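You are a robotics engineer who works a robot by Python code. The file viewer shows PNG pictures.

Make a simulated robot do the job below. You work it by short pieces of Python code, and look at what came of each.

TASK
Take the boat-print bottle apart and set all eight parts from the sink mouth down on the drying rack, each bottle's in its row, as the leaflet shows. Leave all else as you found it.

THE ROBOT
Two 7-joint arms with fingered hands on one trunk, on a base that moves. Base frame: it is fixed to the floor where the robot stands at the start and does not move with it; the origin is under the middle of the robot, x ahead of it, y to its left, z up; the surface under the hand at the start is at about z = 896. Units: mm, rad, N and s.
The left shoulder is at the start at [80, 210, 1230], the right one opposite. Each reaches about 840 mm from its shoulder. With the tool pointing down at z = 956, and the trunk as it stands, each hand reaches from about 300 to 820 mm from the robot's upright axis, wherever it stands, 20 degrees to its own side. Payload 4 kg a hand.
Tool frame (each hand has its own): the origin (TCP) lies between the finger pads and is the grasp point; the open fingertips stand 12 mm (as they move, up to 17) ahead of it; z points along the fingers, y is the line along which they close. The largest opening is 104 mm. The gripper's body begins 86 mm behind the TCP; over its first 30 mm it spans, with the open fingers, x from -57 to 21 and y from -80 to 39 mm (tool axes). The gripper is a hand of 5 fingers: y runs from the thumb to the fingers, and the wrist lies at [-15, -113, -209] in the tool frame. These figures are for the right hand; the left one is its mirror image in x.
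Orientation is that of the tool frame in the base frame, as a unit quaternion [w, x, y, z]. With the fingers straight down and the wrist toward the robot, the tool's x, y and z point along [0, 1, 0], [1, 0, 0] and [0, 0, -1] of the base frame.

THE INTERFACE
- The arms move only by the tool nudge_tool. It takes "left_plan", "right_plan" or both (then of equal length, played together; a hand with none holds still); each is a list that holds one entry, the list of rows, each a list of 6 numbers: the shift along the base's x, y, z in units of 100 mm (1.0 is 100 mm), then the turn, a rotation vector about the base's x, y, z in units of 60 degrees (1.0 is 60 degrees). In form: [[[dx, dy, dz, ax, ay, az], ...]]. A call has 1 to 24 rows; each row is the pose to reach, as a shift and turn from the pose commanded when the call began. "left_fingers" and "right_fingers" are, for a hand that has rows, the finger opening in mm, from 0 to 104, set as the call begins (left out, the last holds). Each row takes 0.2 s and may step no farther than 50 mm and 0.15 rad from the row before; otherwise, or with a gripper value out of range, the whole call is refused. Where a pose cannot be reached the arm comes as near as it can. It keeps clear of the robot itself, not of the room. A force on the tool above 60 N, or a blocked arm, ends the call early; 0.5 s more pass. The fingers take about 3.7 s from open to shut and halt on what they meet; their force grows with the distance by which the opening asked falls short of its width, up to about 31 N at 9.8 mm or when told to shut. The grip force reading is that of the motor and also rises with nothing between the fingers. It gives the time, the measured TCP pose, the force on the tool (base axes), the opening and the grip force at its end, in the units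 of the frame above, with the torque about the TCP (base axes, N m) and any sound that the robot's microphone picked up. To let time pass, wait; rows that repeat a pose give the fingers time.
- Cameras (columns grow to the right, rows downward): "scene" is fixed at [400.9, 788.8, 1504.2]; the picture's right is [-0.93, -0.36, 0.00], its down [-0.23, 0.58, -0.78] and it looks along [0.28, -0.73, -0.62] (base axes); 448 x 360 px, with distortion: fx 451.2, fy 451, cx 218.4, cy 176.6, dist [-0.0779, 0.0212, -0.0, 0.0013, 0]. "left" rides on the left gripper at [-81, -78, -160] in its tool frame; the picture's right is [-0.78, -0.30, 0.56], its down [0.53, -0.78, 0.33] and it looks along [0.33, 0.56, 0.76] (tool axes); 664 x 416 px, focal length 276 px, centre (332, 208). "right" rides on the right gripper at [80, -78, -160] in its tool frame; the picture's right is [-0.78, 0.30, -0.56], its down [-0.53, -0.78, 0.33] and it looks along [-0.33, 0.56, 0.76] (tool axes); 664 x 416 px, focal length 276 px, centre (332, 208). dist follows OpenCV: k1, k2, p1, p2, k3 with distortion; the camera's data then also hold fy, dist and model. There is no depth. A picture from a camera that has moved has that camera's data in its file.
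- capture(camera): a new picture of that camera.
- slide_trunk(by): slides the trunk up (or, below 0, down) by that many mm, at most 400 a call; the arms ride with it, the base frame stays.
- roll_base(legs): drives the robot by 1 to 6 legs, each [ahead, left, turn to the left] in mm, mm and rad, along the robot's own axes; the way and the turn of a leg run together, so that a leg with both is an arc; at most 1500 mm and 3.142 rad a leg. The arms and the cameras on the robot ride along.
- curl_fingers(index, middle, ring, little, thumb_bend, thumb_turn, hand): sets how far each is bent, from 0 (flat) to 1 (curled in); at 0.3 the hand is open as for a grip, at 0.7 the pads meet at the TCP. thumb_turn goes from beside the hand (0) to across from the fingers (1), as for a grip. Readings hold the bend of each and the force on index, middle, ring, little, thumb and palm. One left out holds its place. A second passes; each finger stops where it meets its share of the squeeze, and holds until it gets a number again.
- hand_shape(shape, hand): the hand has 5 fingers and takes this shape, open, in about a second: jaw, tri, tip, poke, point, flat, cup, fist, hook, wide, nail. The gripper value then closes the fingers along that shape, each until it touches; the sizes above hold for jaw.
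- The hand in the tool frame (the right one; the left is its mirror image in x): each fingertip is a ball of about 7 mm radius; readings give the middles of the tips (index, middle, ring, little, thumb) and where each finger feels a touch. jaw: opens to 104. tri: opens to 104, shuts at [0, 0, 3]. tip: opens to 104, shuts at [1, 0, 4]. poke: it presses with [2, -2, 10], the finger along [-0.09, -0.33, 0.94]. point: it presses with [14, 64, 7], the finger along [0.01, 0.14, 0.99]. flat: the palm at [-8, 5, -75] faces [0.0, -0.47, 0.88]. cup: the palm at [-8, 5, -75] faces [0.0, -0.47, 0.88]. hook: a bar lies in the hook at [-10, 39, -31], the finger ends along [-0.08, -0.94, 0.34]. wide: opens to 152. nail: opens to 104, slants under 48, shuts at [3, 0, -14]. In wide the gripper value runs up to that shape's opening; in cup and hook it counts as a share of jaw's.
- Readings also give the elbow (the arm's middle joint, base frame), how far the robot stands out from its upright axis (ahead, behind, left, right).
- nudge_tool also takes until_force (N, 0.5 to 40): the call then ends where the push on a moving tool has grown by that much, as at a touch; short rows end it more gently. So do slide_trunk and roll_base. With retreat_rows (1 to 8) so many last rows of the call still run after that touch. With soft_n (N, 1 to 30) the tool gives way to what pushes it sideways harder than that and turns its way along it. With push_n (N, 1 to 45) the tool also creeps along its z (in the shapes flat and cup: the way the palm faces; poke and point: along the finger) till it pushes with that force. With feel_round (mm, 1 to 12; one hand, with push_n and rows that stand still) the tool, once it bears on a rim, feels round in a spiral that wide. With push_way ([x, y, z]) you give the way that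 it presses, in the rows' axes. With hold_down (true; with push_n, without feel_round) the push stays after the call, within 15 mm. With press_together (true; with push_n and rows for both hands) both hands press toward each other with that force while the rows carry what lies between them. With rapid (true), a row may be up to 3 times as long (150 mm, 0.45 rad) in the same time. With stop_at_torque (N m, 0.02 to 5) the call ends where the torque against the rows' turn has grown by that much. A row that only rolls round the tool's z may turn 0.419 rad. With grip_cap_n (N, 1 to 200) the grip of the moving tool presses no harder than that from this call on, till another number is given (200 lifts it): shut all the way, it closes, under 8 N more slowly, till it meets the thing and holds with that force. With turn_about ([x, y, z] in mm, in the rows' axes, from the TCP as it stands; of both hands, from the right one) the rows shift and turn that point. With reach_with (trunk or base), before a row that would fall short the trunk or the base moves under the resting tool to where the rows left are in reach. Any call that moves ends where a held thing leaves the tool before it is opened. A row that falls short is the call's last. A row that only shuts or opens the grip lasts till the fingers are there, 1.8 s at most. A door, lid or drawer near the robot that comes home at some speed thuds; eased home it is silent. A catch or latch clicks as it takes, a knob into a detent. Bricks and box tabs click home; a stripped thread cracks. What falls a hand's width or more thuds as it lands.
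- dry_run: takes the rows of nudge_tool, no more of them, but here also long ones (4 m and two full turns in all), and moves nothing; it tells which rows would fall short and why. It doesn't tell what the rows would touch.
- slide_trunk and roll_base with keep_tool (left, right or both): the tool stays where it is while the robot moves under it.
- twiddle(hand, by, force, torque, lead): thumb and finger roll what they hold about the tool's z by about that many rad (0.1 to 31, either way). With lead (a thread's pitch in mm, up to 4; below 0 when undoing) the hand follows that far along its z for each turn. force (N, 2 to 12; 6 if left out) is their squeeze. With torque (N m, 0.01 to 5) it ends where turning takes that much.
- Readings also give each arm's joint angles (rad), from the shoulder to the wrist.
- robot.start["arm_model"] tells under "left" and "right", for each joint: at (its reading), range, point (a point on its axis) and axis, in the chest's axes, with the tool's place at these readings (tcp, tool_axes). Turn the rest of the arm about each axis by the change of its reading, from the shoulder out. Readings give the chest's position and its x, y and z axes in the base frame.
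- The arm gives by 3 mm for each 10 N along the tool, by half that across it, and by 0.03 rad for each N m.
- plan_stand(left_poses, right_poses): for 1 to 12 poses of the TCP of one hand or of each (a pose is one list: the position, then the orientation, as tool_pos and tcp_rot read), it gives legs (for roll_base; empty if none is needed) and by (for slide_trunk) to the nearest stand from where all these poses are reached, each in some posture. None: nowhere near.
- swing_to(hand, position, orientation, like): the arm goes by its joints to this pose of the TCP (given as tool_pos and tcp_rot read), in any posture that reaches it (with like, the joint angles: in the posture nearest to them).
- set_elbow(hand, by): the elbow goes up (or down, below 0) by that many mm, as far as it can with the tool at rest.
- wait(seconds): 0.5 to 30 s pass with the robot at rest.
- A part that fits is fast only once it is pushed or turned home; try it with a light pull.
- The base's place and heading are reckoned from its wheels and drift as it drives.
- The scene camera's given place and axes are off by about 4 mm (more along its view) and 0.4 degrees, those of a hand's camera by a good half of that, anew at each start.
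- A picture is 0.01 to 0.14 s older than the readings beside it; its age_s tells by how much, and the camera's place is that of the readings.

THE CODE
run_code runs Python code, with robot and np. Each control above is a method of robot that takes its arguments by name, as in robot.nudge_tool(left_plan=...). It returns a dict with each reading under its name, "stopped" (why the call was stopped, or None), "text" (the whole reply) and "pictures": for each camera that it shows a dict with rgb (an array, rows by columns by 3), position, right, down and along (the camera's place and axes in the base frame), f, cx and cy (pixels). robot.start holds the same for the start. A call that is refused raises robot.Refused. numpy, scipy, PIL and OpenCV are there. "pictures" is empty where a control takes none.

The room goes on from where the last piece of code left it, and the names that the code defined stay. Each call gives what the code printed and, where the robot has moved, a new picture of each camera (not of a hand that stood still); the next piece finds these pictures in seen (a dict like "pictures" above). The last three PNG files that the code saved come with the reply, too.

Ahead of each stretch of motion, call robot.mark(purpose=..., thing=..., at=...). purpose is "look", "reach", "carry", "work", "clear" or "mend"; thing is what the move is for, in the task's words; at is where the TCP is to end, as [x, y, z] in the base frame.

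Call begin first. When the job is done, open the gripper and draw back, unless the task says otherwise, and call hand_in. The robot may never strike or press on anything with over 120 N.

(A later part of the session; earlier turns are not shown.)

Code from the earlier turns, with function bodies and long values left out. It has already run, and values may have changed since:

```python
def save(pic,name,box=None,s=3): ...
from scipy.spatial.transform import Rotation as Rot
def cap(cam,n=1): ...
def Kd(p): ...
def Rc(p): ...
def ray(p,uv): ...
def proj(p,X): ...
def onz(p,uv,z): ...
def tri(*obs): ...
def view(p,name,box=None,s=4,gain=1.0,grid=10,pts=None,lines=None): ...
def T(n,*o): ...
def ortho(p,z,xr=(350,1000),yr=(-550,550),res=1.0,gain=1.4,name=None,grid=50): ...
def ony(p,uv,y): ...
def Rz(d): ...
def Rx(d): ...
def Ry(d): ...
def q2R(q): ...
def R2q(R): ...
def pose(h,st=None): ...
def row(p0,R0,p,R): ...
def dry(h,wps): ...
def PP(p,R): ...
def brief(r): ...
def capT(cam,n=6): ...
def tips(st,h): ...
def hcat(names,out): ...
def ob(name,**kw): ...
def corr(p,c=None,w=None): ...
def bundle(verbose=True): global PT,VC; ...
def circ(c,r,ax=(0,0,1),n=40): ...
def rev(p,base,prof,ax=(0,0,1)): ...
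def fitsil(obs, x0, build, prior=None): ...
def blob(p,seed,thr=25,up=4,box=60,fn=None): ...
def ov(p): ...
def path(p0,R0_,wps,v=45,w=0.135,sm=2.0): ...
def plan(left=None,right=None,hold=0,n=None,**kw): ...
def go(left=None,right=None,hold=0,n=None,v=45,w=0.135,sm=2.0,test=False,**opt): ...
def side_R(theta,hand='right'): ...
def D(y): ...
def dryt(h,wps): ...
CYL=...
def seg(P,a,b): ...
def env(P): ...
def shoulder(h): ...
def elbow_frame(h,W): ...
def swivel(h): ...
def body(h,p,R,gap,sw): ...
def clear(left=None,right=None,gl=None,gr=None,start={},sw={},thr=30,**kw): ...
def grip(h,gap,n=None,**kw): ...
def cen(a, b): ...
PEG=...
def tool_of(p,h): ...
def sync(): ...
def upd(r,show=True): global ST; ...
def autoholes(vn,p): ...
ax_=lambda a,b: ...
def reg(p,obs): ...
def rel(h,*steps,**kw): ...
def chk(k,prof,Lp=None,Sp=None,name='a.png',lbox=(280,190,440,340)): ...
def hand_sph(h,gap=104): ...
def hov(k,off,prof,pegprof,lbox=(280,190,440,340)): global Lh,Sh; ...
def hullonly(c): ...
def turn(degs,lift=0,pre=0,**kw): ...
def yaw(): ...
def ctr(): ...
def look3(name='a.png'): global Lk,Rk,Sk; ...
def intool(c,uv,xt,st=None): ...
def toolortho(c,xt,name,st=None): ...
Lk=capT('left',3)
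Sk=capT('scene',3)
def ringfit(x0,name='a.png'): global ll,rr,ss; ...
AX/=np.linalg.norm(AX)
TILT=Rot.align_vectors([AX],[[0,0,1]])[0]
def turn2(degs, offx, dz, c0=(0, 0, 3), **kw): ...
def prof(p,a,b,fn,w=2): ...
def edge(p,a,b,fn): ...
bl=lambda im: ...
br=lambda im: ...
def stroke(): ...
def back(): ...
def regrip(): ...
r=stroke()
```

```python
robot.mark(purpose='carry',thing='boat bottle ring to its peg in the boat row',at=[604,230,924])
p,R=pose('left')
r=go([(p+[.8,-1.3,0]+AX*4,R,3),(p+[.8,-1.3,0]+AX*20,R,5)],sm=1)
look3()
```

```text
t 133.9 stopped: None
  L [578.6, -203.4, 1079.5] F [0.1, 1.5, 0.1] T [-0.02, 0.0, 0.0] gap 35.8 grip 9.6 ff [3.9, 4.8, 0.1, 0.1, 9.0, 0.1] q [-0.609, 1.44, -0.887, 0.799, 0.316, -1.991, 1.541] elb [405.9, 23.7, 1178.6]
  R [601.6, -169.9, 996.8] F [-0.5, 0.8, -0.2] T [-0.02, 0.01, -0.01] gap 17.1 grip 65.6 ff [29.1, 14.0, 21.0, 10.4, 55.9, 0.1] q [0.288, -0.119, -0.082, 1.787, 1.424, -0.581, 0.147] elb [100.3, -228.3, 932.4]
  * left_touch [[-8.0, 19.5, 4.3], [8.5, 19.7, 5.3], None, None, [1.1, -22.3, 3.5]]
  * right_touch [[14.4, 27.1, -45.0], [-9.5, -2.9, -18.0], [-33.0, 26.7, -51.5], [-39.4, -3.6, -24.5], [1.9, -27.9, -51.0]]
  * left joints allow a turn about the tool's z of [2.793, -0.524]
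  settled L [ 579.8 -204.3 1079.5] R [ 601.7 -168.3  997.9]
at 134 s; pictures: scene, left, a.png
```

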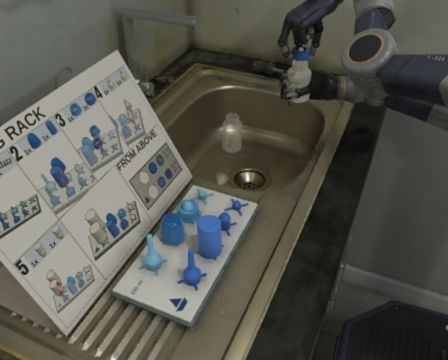

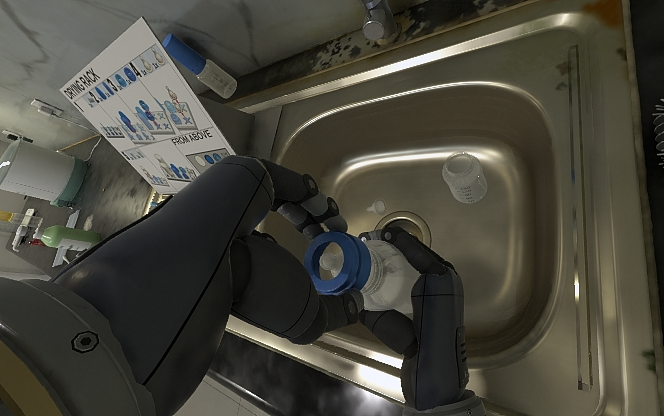

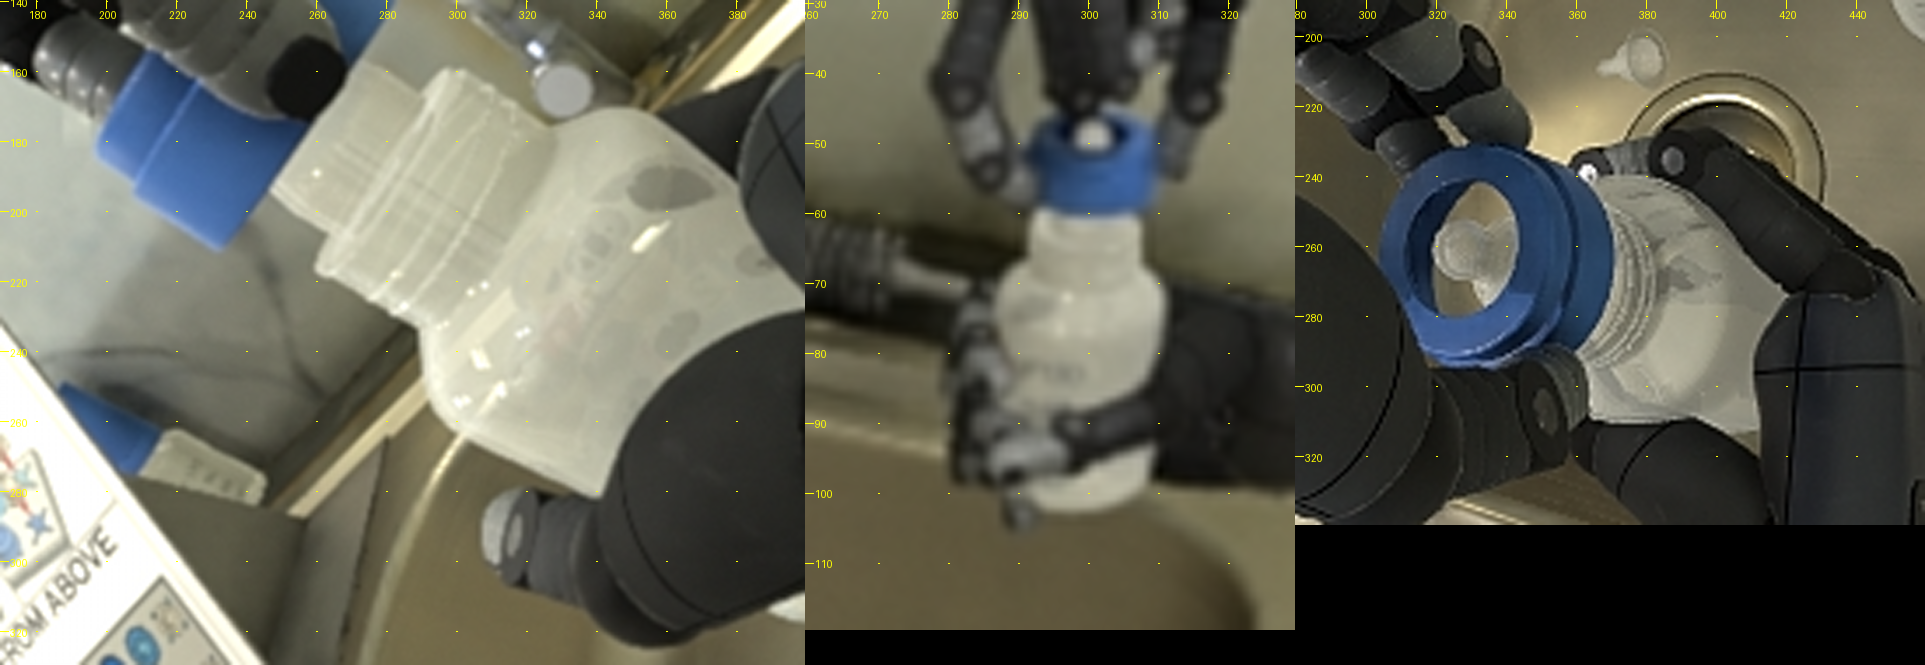

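```python
CYL['held']=(577,-205,955,1092,28)
p,R=pose('left')
tg=np.array([*PEG['rA'],0])+D(-35).apply([0,1.5,0])
W_=[(p+AX*42,TILT*D(18),16),((590,0,1090),D(-10)),((tg[0],tg[1]-12,1015),D(-35)),((tg[0],tg[1],968),D(-35),20)]
clear(W_+[((tg[0],tg[1],923),D(-35))],gl=56,thr=25)
r=go(W_)
hov('rA',[0,-1.5,11],[(0,21.2),(19.3,19.5),(19.3,12.7)],[(30,6)])
```

```text
clear: {('left', 'counter'): (10, 'thumb', 1.0), ('left', 'rack'): (2, 'thumb', 1.0), ('left', 'pegrA'): (12, 'thumb', 0.93), ('left', 'pegrB'): (13, 'mid', 1.0), ('left', 'capB'): (17, 'pip', 1.0), ('left', 'capA'): (7, 'dip', 0.95), ('left', 'held'): (-5, 'thumb', 0.1), ('left', 'ringB'): (9, 'tip', 0.95), ('right', 'held'): (-7, 'thumb1', 0.0)} swivel {'left': 51, 'right': 0}
t 138.2 stopped: None
  L [604.3, 231.3, 968.7] F [0.5, 0.7, 0.2] T [0.0, -0.02, 0.01] gap 35.5 grip 10.0 ff [3.5, 5.0, 0.0, 0.1, 8.6, 0.0] q [0.915, 0.806, -0.841, 1.616, 0.956, -1.513, -0.407] elb [269.8, 352.2, 1015.7]
  R [600.8, -167.5, 997.1] F [-0.5, 0.0, -0.6] T [0.01, -0.02, 0.03] gap 17.1 grip 65.0 ff [29.2, 13.9, 21.0, 10.4, 55.8, 0.0] q [0.288, -0.119, -0.082, 1.785, 1.428, -0.581, 0.143] elb [100.3, -228.3, 932.4]
  * left_touch [[-7.5, 19.5, 4.6], [8.0, 20.4, 5.1], None, None, [1.5, -22.7, 2.6]]
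  * right_touch [[13.5, 27.1, -45.1], [-9.9, -3.7, -17.9], [-32.9, 26.9, -51.6], [-40.0, -3.9, -25.3], [2.1, -27.7, -51.2]]
  * left joints allow a turn about the tool's z of [2.618, -1.571]
  settled L [605.  231.3 969. ] R [ 601.6 -167.6  997. ]
pred base [603.8 232.1 958. ]
at 138 s; pictures: scene, left, a.png
```

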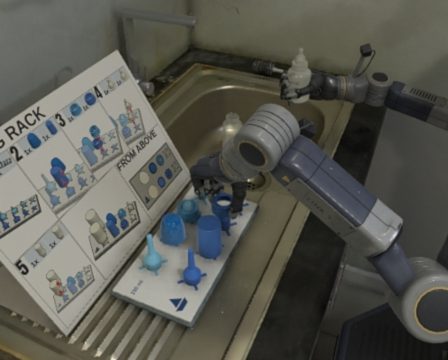

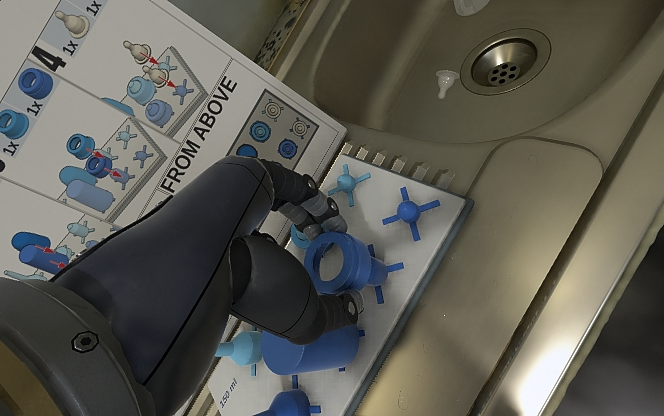

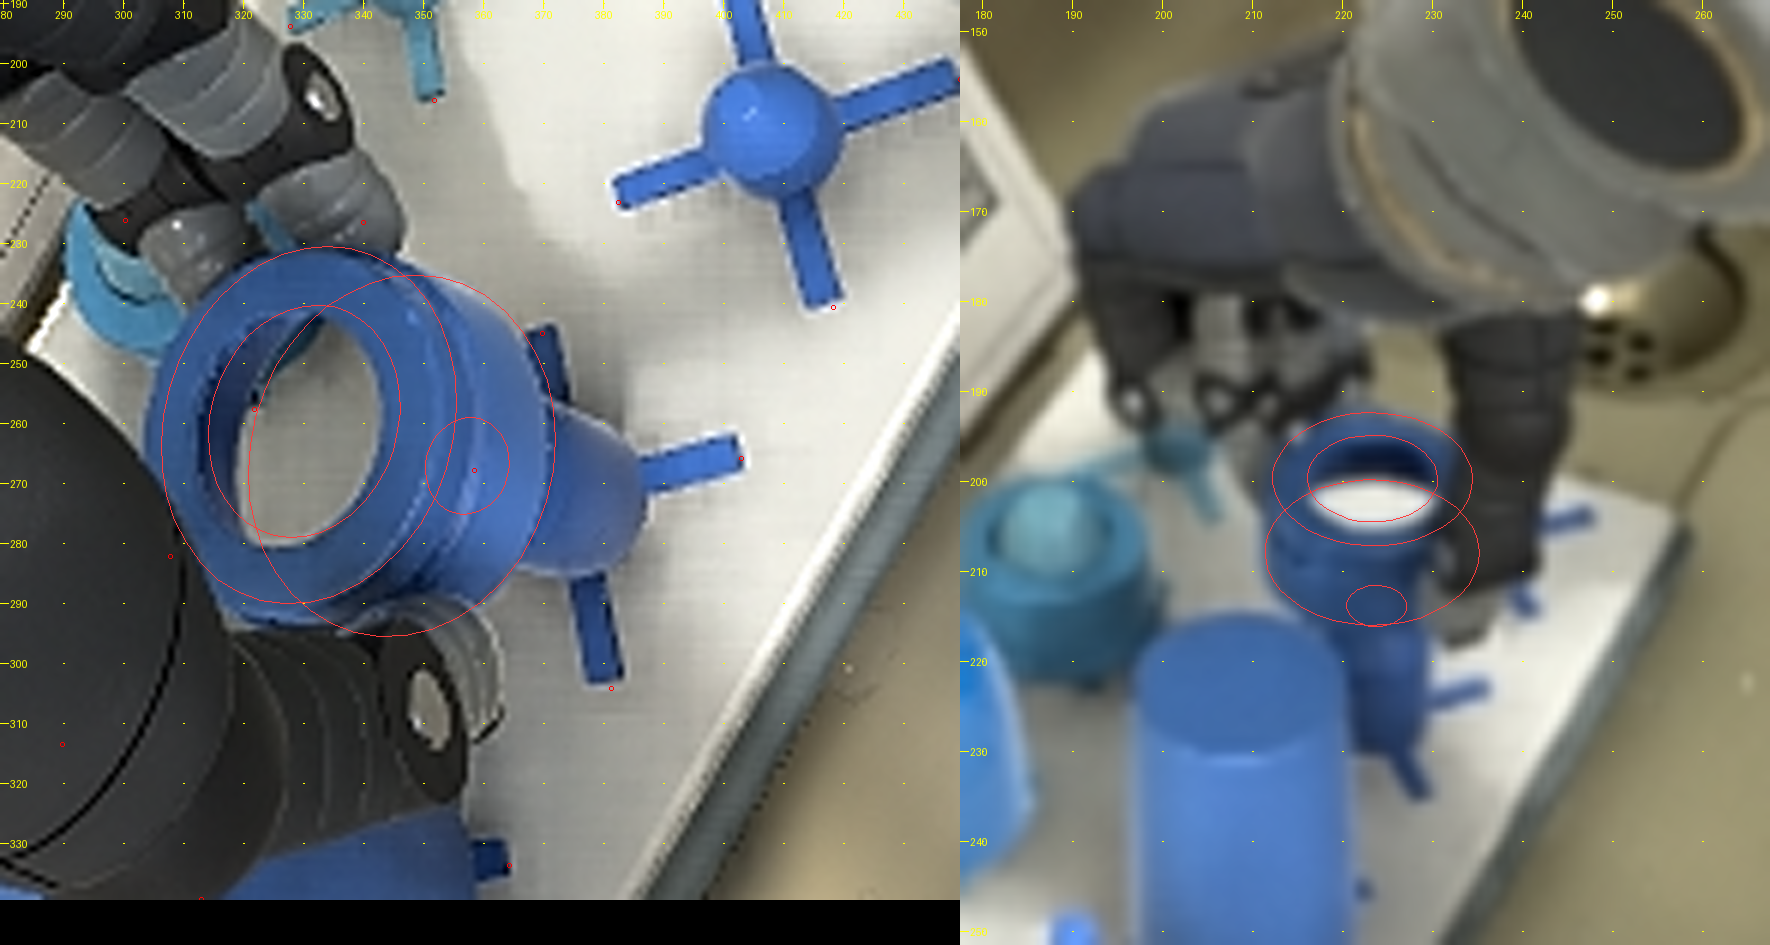

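```python
L22=Lh;S22=Sh;R22=capT('right',8)
l=reg(Lh,[('rA1',(402.3,264.7)),('rA2',(380,302.7)),('tA3',(382.3,221.7)),('tA2',(417,239.7)),('rA4',(369,244.2))]);s=corr(Sh)
X,e=tri((l,(327.8,261)),(s,(223,199.6)));print(X,e,pose('left')[0])
d=np.array(PEG['rA'])-X[:2];print(d)
assert np.linalg.norm(d)<5
r=rel('left',([*d,-14],12),([*d,-30],10),sm=1)
r=rel('left',([0,0,-18],3),sm=.5,until_force=3)
chk('rA',[(0,21.2),(19.3,19.5),(19.3,12.7)])
```

```text
reg [-1.03, 0.53, -0.41, -0.0, 0.01, 0.05]
[603.3 233.9 978.3] [0.7 0.7] [605.  231.3 969. ]
[-0.1 -2.9]
t 139.4 stopped: None
  L [602.8, 228.6, 939.0] F [-0.1, 0.1, 0.2] T [0.01, -0.01, 0.01] gap 34.6 grip 9.8 ff [3.8, 4.9, 0.0, 0.0, 8.7, 0.0] q [0.927, 0.735, -0.871, 1.6, 0.911, -1.456, -0.454] elb [255.4, 342.9, 999.7]
  R [600.8, -167.5, 997.1] F [-0.6, 0.1, -0.4] T [-0.01, -0.01, 0.03] gap 17.1 grip 65.6 ff [29.2, 14.0, 21.1, 10.4, 55.9, 0.0] q [0.288, -0.119, -0.082, 1.785, 1.428, -0.581, 0.143] elb [100.3, -228.3, 932.4]
  * left_touch [[-8.1, 19.1, 3.9], [7.8, 19.0, 4.5], None, None, [-0.7, -22.9, 2.8]]
  * right_touch [[14.6, 26.5, -45.2], [-9.9, -3.3, -18.0], [-32.7, 27.2, -51.2], [-39.5, -3.8, -24.6], [1.7, -27.6, -50.9]]
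  * left joints allow a turn about the tool's z of [2.618, -1.745]
  settled L [604.3 228.2 938.6] R [ 601.6 -167.7  997. ]
t 141.6 stopped: stopped in row 7 (left hand): the force on the tool changed by as much as was asked; the commanded pose now lies on the row's line, as far along as the tool got
  L [603.1, 227.9, 923.5] F [0.2, 0.0, 0.5] T [0.02, 0.0, 0.02] gap 35.9 grip 12.3 ff [5.3, 6.6, 0.1, 0.0, 11.5, 0.0] q [0.932, 0.702, -0.881, 1.583, 0.89, -1.428, -0.482] elb [252.7, 336.1, 991.2]
  R [600.8, -167.5, 997.1] F [-0.1, 0.2, 0.7] T [-0.01, 0.02, 0.01] gap 17.1 grip 65.2 ff [29.1, 14.1, 21.0, 10.4, 55.9, 0.0] q [0.288, -0.119, -0.082, 1.784, 1.428, -0.581, 0.143] elb [100.3, -228.3, 932.4]
  * left_touch [[-7.5, 19.7, 3.9], [8.7, 19.6, 4.7], None, None, [1.2, -21.9, 4.1]]
  * right_touch [[14.2, 26.7, -44.7], [-10.5, -2.7, -17.4], [-32.7, 27.0, -51.0], [-40.4, -3.8, -25.5], [1.8, -28.3, -50.7]]
  * left joints allow a turn about the tool's z of [2.618, -1.92]
  * stopped in row 7 (left hand) the force on the tool changed by as much as was asked; the commanded pose now lies on the row's line, as far along as the tool got
  settled L [604.5 228.3 922.2] R [ 601.6 -167.7  997. ]
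at 142 s; pictures: scene, left, a.png
```

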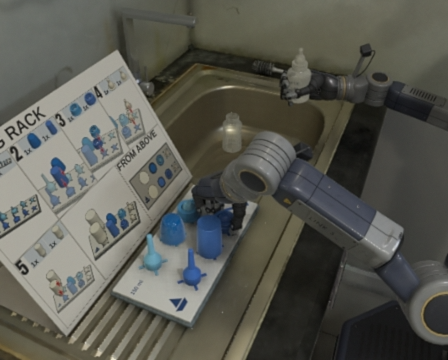

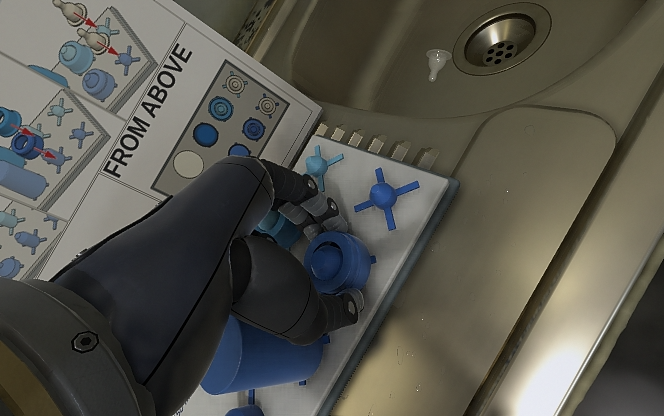

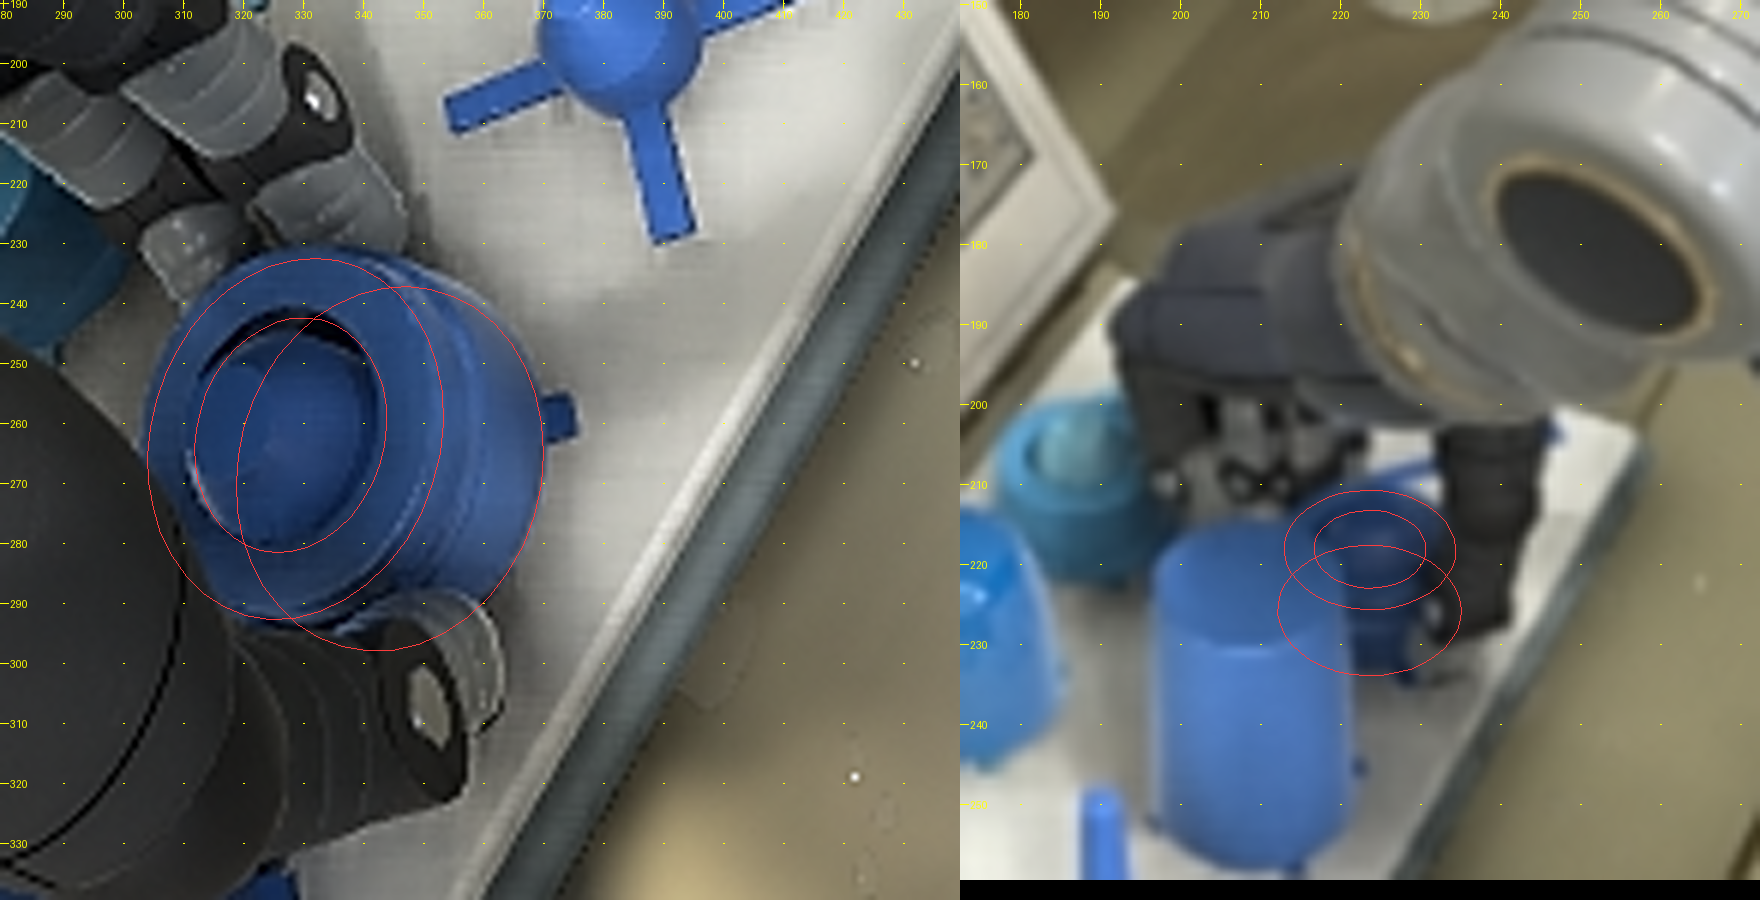

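```python
robot.mark(purpose='clear',thing='boat bottle ring on its peg',at=[604,226,990])
r=grip('left',54,n=1)
CYL['ringA']=(*PEG['rA'],900,933,21)
p=pose('left')[0]
W_=[(p+[-1,0,58],D(-35),28),((590,20,1110),D(-35)),((578,-190,1135),TILT*D(-35)),((578,-204.5,1115),TILT*D(-35),20)]
clear(W_,thr=15)
robot.mark(purpose='reach',thing='teat of the boat-print bottle',at=[578,-204.5,1067])
r=go(W_,left_fingers=50)
TP=[(0,17),(2.5,17),(12,12),(19,10),(25,5),(32,5)]
ll,rr,ss=[corr(capT(c,4)) for c in('left','right','scene')]
b=np.array([577.1,-204.5,1053])
for c,n,hw,s in((rr,'b.png',75,5),(ll,'c.png',55,6),(ss,'d.png',30,8)):
    u,v=proj(c,b+[0,0,12]);view(c,n,(u-hw,v-hw,u+hw,v+hw),s,1.5,lines=rev(c,b,TP,AX),grid=10)
hcat(['b.png','c.png','d.png'],'a.png')
```

```text
t 143.1 stopped: None
  L [603.1, 227.7, 923.3] F [0.8, -1.1, 0.3] T [0.0, 0.01, 0.02] gap 53.2 grip 0.0 ff [0.0, 0.0, 0.0, 0.0, 0.0, 0.0] q [0.934, 0.7, -0.881, 1.583, 0.89, -1.426, -0.482] elb [251.3, 335.4, 991.3]
  R [600.7, -167.5, 997.1] F [-0.4, 0.1, -0.2] T [0.03, 0.02, -0.03] gap 17.1 grip 64.6 ff [29.1, 14.0, 20.9, 10.4, 55.9, 0.1] q [0.288, -0.119, -0.082, 1.785, 1.428, -0.581, 0.143] elb [100.3, -228.3, 932.4]
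  * left_mean force [-0.19, 0.2, 0.3]
  * right_mean force [-0.06, 0.08, -0.25]
  * right_touch [[14.3, 27.6, -45.2], [-9.5, -3.4, -17.7], [-33.6, 26.4, -50.2], [-39.9, -4.5, -25.4], [2.3, -28.1, -51.5]]
  * left joints allow a turn about the tool's z of [2.618, -1.92]
  settled L [604.5 228.1 922. ] R [ 601.6 -167.7  997. ]
clear: {('left', 'counter'): (9, 'thumb', 0.0), ('left', 'rack'): (1, 'thumb', 0.0), ('left', 'pegrA'): (10, 'thumb', 0.0), ('left', 'pegrB'): (14, 'mid', 0.0), ('left', 'capA'): (9, 'dip', 0.08), ('left', 'held'): (13, 'tip', 1.0), ('left', 'ringB'): (10, 'tip', 0.0), ('left', 'ringA'): (1, 'thumb', 0.0), ('right', 'held'): (-7, 'thumb1', 0.0)} swivel {'left': 30, 'right': 0}
t 147.3 stopped: None
  L [577.5, -204.1, 1116.3] F [0.3, -0.9, 0.9] T [-0.02, -0.01, -0.02] gap 50.1 grip 0.1 ff [0.1, 0.1, 0.1, 0.0, 0.1, 0.0] q [-0.243, 1.386, -0.895, 1.237, 0.764, -1.578, 0.588] elb [443.9, 126.7, 1161.7]
  R [601.3, -168.1, 998.2] F [0.0, 0.3, 0.7] T [0.03, 0.0, 0.0] gap 17.1 grip 65.3 ff [29.1, 14.0, 21.0, 10.4, 55.9, 0.0] q [0.288, -0.12, -0.082, 1.785, 1.428, -0.583, 0.141] elb [104.6, -226.6, 935.4]
  * right_touch [[14.3, 26.9, -45.2], [-9.6, -2.6, -18.0], [-33.5, 26.8, -51.1], [-40.0, -4.4, -24.4], [2.1, -28.3, -51.0]]
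  * left joints allow a turn about the tool's z of [1.571, -1.571]
  settled L [ 579.1 -203.2 1114.4] R [ 602.1 -168.2  997.3]
at 147 s; pictures: scene, left, a.png
```

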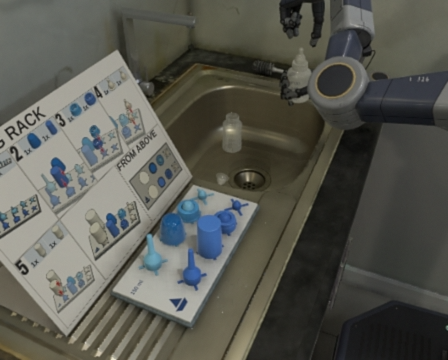

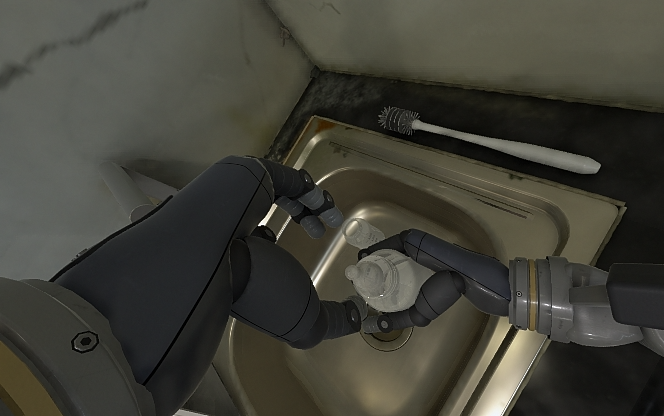

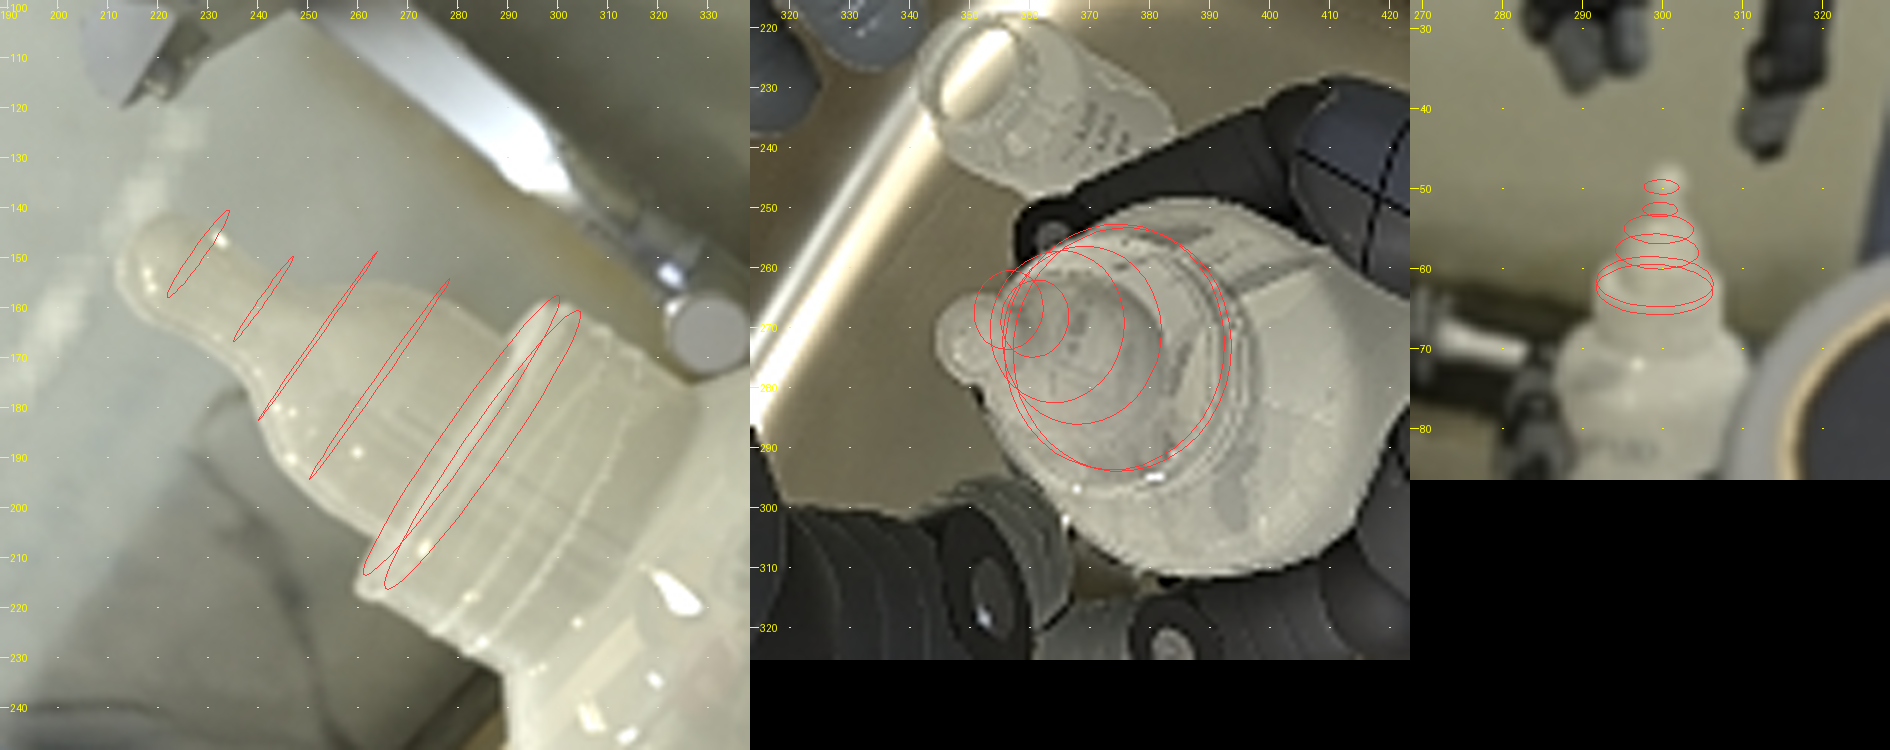

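```python
tip,e=tri((rr,(221.5,152)),(ll,(351.3,272)),(ss,(300.5,49.3)));print(tip,e)
fl,e=tri((rr,(280,187.5)),(ll,(374.5,274.3)),(ss,(299.5,62)));print(fl,e)
axT=(tip-fl)/np.linalg.norm(tip-fl);print(axT*57.3)
g=fl+(tip-fl)*.25;print(g)
r=go([((g[0]+.8,g[1]-.5,fl[2]+12.5),D(-35),14)],sm=2)
r=grip('left',0,n=1,grip_cap_n=8);print(r['left_fingertips'])
look3()
```

```text
[ 577.7 -199.9 1087.6] [1.2 1.5 1.3]
[ 576.  -203.7 1055.2] [0.  0.1 0.1]
[ 2.9  6.8 56.8]
[ 576.5 -202.8 1063.3]
t 148.8 stopped: None
  L [576.5, -204.4, 1068.3] F [0.5, 0.1, 0.2] T [0.01, 0.02, 0.02] gap 50.1 grip 0.1 ff [0.0, 0.0, 0.1, 0.1, 0.1, 0.0] q [-0.222, 1.279, -0.956, 1.3, 0.679, -1.511, 0.602] elb [436.1, 136.1, 1133.3]
  R [601.3, -168.1, 998.2] F [-0.3, -0.3, 0.3] T [0.01, -0.03, 0.0] gap 17.1 grip 64.7 ff [29.2, 13.9, 21.0, 10.5, 56.0, 0.0] q [0.288, -0.12, -0.082, 1.785, 1.428, -0.583, 0.141] elb [104.6, -226.6, 935.4]
  * right_touch [[14.3, 26.9, -44.8], [-9.6, -3.5, -18.4], [-33.4, 27.1, -50.7], [-39.4, -4.5, -24.5], [2.0, -28.2, -51.1]]
  * left joints allow a turn about the tool's z of [1.745, -1.745]
  settled L [ 576.7 -204.3 1068.6] R [ 602.1 -168.2  997.3]
t 151.1 stopped: None
  L [576.5, -204.5, 1068.8] F [0.4, 0.2, -0.5] T [0.01, -0.01, 0.0] gap 18.3 grip 5.3 ff [1.9, 2.6, 0.0, 0.0, 4.8, 0.0] q [-0.22, 1.279, -0.955, 1.3, 0.679, -1.511, 0.602] elb [436.1, 136.1, 1133.3]
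  R [601.3, -168.1, 998.2] F [-0.3, -0.1, 0.5] T [-0.02, 0.02, 0.03] gap 17.1 grip 64.4 ff [29.3, 13.8, 20.8, 10.3, 55.5, 0.1] q [0.288, -0.119, -0.082, 1.785, 1.428, -0.583, 0.143] elb [103.1, -225.6, 936.0]
  * left_mean force [0.03, 0.18, 0.24]
  * left_touch [[-4.4, 9.1, 3.7], [6.8, 11.2, 4.4], None, None, [1.8, -10.5, 3.6]]
  * right_mean force [0.19, 0.08, -0.24]
  * right_touch [[14.1, 27.5, -45.4], [-10.3, -2.4, -17.7], [-32.9, 26.7, -51.0], [-39.4, -4.5, -25.1], [1.9, -28.2, -51.8]]
  * left joints allow a turn about the tool's z of [1.745, -1.745]
  settled L [ 576.7 -204.3 1069.2] R [ 602.2 -168.2  997.3]
[[-9.4, 14.8, 3.6], [9.3, 15.9, 3.5], [24.1, -7.2, -61.4], [35.8, -7.6, -66.9], [-0.6, -16.0, 3.7]]
at 151 s; pictures: scene, left, a.png
```

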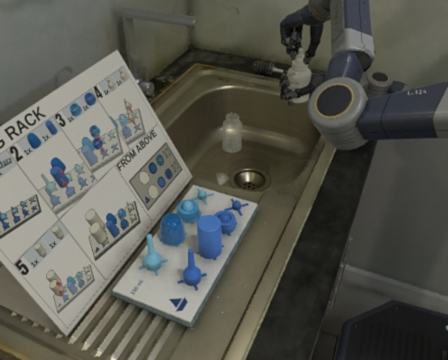

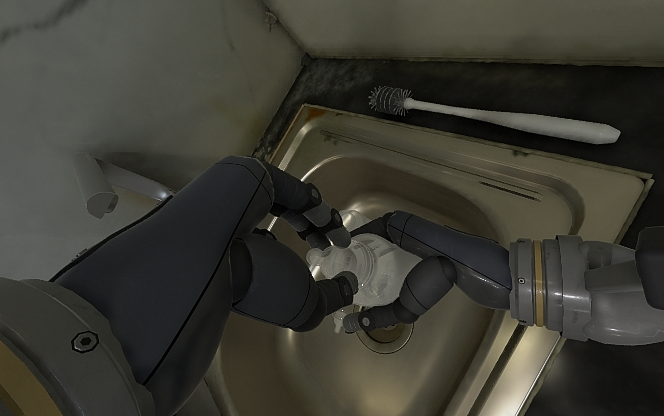

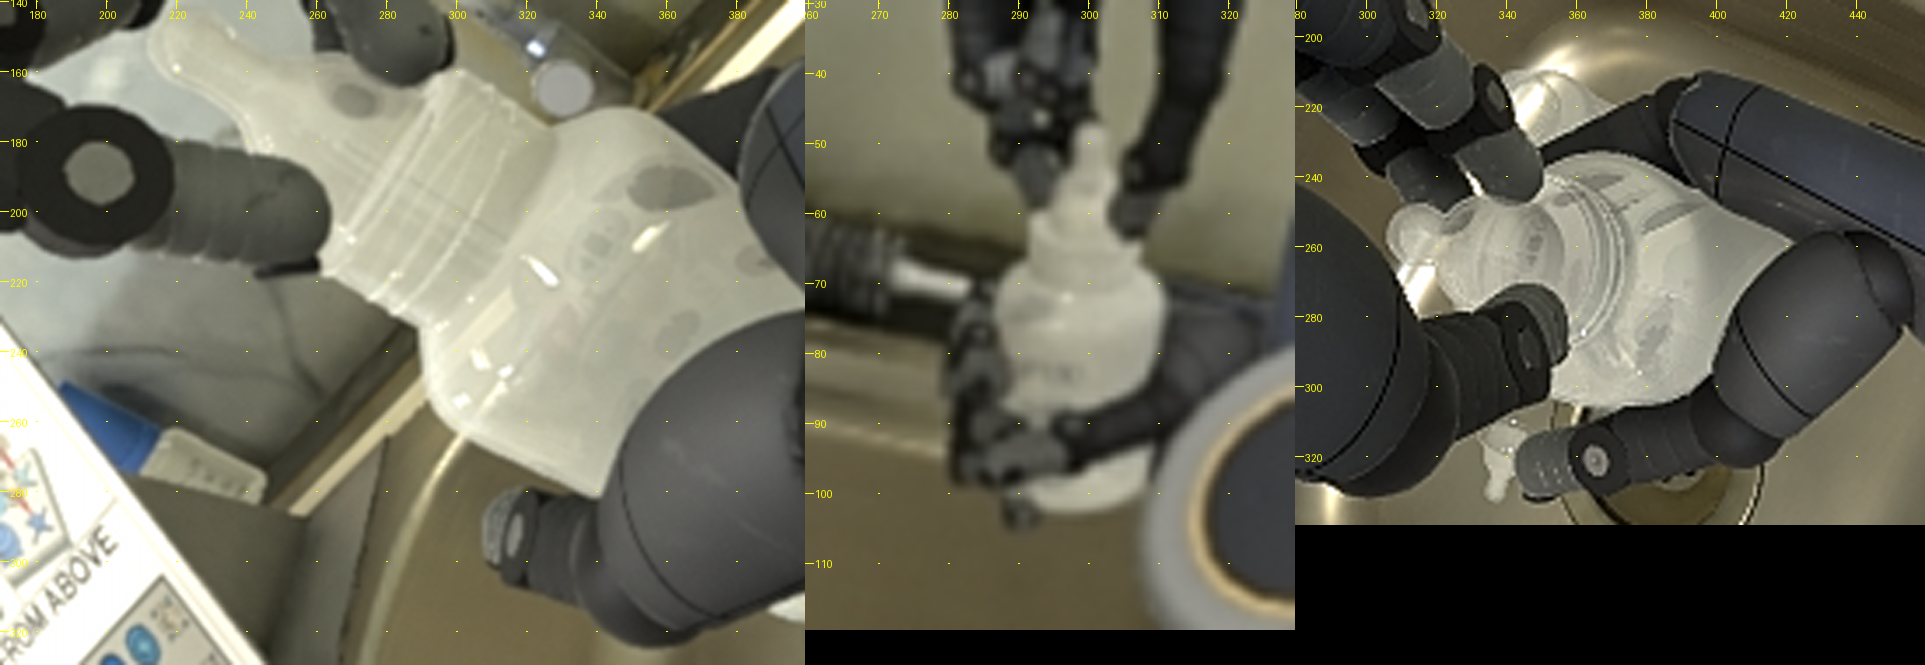

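```python
robot.mark(purpose='work',thing='teat of the boat-print bottle, lifted off',at=[577,-204,1088])
r=rel('left',([.2,.3,6],2.5),([.6,1,20],5),sm=1);print(r['left_fingertips'])
look3()
```

```text
t 152.9 stopped: None
  L [575.8, -203.2, 1088.4] F [0.2, -0.1, -0.9] T [-0.01, 0.0, 0.03] gap 18.3 grip 5.7 ff [1.7, 2.8, 0.0, 0.0, 4.4, 0.1] q [-0.222, 1.328, -0.948, 1.293, 0.716, -1.539, 0.604] elb [441.7, 131.7, 1148.9]
  R [601.3, -168.1, 998.1] F [-0.1, -0.4, -0.4] T [0.01, -0.02, 0.01] gap 17.1 grip 65.3 ff [29.1, 14.0, 20.9, 10.3, 55.7, 0.0] q [0.288, -0.12, -0.082, 1.784, 1.429, -0.581, 0.14] elb [101.1, -223.8, 937.6]
  * left_touch [[-5.4, 9.1, 3.5], [6.9, 10.1, 4.1], None, None, [1.3, -9.9, 2.8]]
  * right_touch [[13.7, 27.6, -44.3], [-9.4, -2.0, -18.2], [-33.0, 27.3, -50.3], [-40.2, -4.3, -24.6], [2.4, -27.6, -50.9]]
  * left joints allow a turn about the tool's z of [1.571, -1.745]
  * heard pop
  settled L [ 576.9 -203.2 1087. ] R [ 602.1 -168.2  997.2]
[[-9.4, 14.8, 3.6], [9.3, 15.9, 3.5], [24.9, -4.7, -65.0], [37.3, -5.9, -69.2], [0.0, -16.5, 3.0]]
at 153 s; pictures: scene, left, a.png
```

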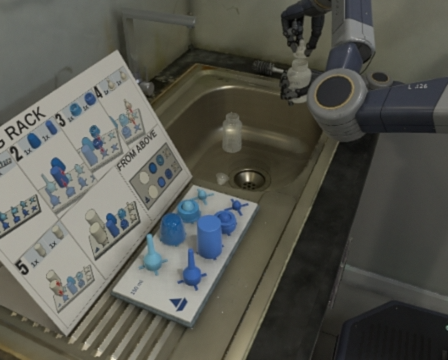

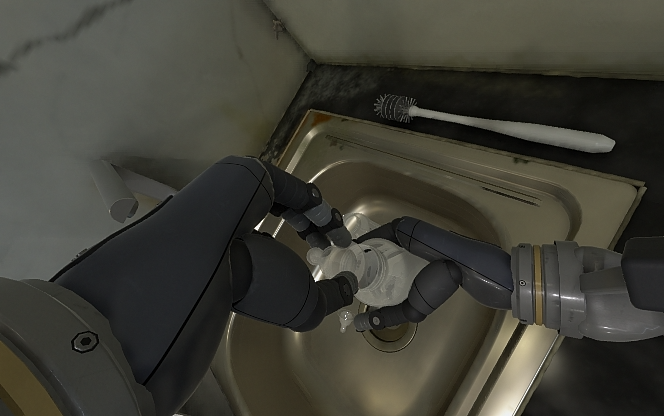

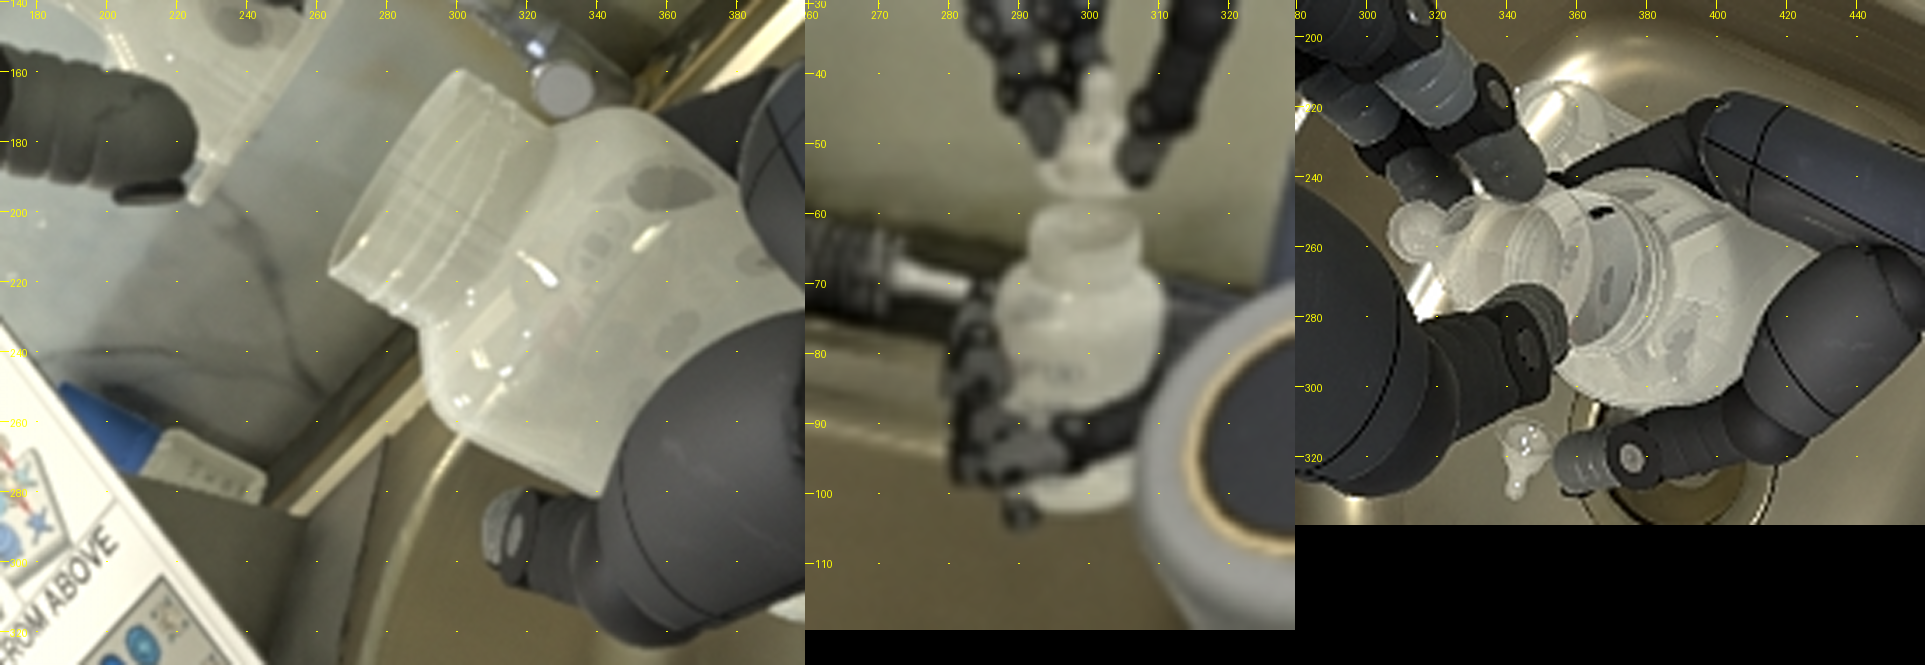

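```python
R23=Rk;L23=Lk;S23=Sk
CYL['held']=(577,-205,955,1055,28)
p,R=pose('left');Rt=Rz(10)*Rot.align_vectors([[0,0,1]],[ax_(2,2.5)])[0]*R
tg=np.array([*PEG['tA'],0])
W_=[(p+[3,25,22],R,22),((596,120,1030),Rt),((tg[0],tg[1],975),Rt,35),((tg[0],tg[1],953),Rt,18)]
clear(W_+[((tg[0],tg[1],926),Rt)],gl=40,thr=20)
robot.mark(purpose='carry',thing='boat bottle teat to its peg in the boat row',at=[600,173,927])
r=go(W_)
TP=[(0,17),(12,12),(33.5,5)]
hov('tA',[0,0,14.5],TP,[(0,8.5),(14,3)])
```

```text
clear: {('left', 'counter'): (13, 'thumb', 1.0), ('left', 'rack'): (5, 'thumb', 1.0), ('right', 'held'): (-8, 'thumb1', 0.0)} swivel {'left': 54, 'right': -1}
t 156.5 stopped: None
  L [598.9, 173.7, 955.2] F [0.2, -0.4, -0.8] T [0.05, -0.02, -0.02] gap 17.7 grip 5.3 ff [2.2, 2.8, 0.1, 0.0, 4.4, 0.0] q [0.871, 0.761, -1.033, 1.777, 0.702, -1.435, -0.03] elb [271.1, 345.0, 1005.5]
  R [601.3, -166.9, 996.8] F [0.7, -0.7, -0.5] T [-0.01, 0.0, -0.02] gap 17.1 grip 65.0 ff [29.2, 13.9, 20.9, 10.3, 55.9, 0.0] q [0.288, -0.119, -0.082, 1.784, 1.428, -0.581, 0.141] elb [100.2, -225.6, 932.8]
  * left_touch [[-4.7, 9.8, 4.4], [6.0, 11.2, 4.7], None, None, [0.4, -10.4, 2.7]]
  * right_touch [[13.4, 27.0, -44.6], [-9.5, -2.5, -17.8], [-32.4, 26.5, -50.5], [-39.4, -4.7, -25.5], [1.5, -27.8, -51.1]]
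  * left joints allow a turn about the tool's z of [2.967, -1.396]
  settled L [599.3 172.9 955.4] R [ 601.3 -166.5  998.3]
pred base [599.7 173.6 940.9]
at 157 s; pictures: scene, left, a.png
```

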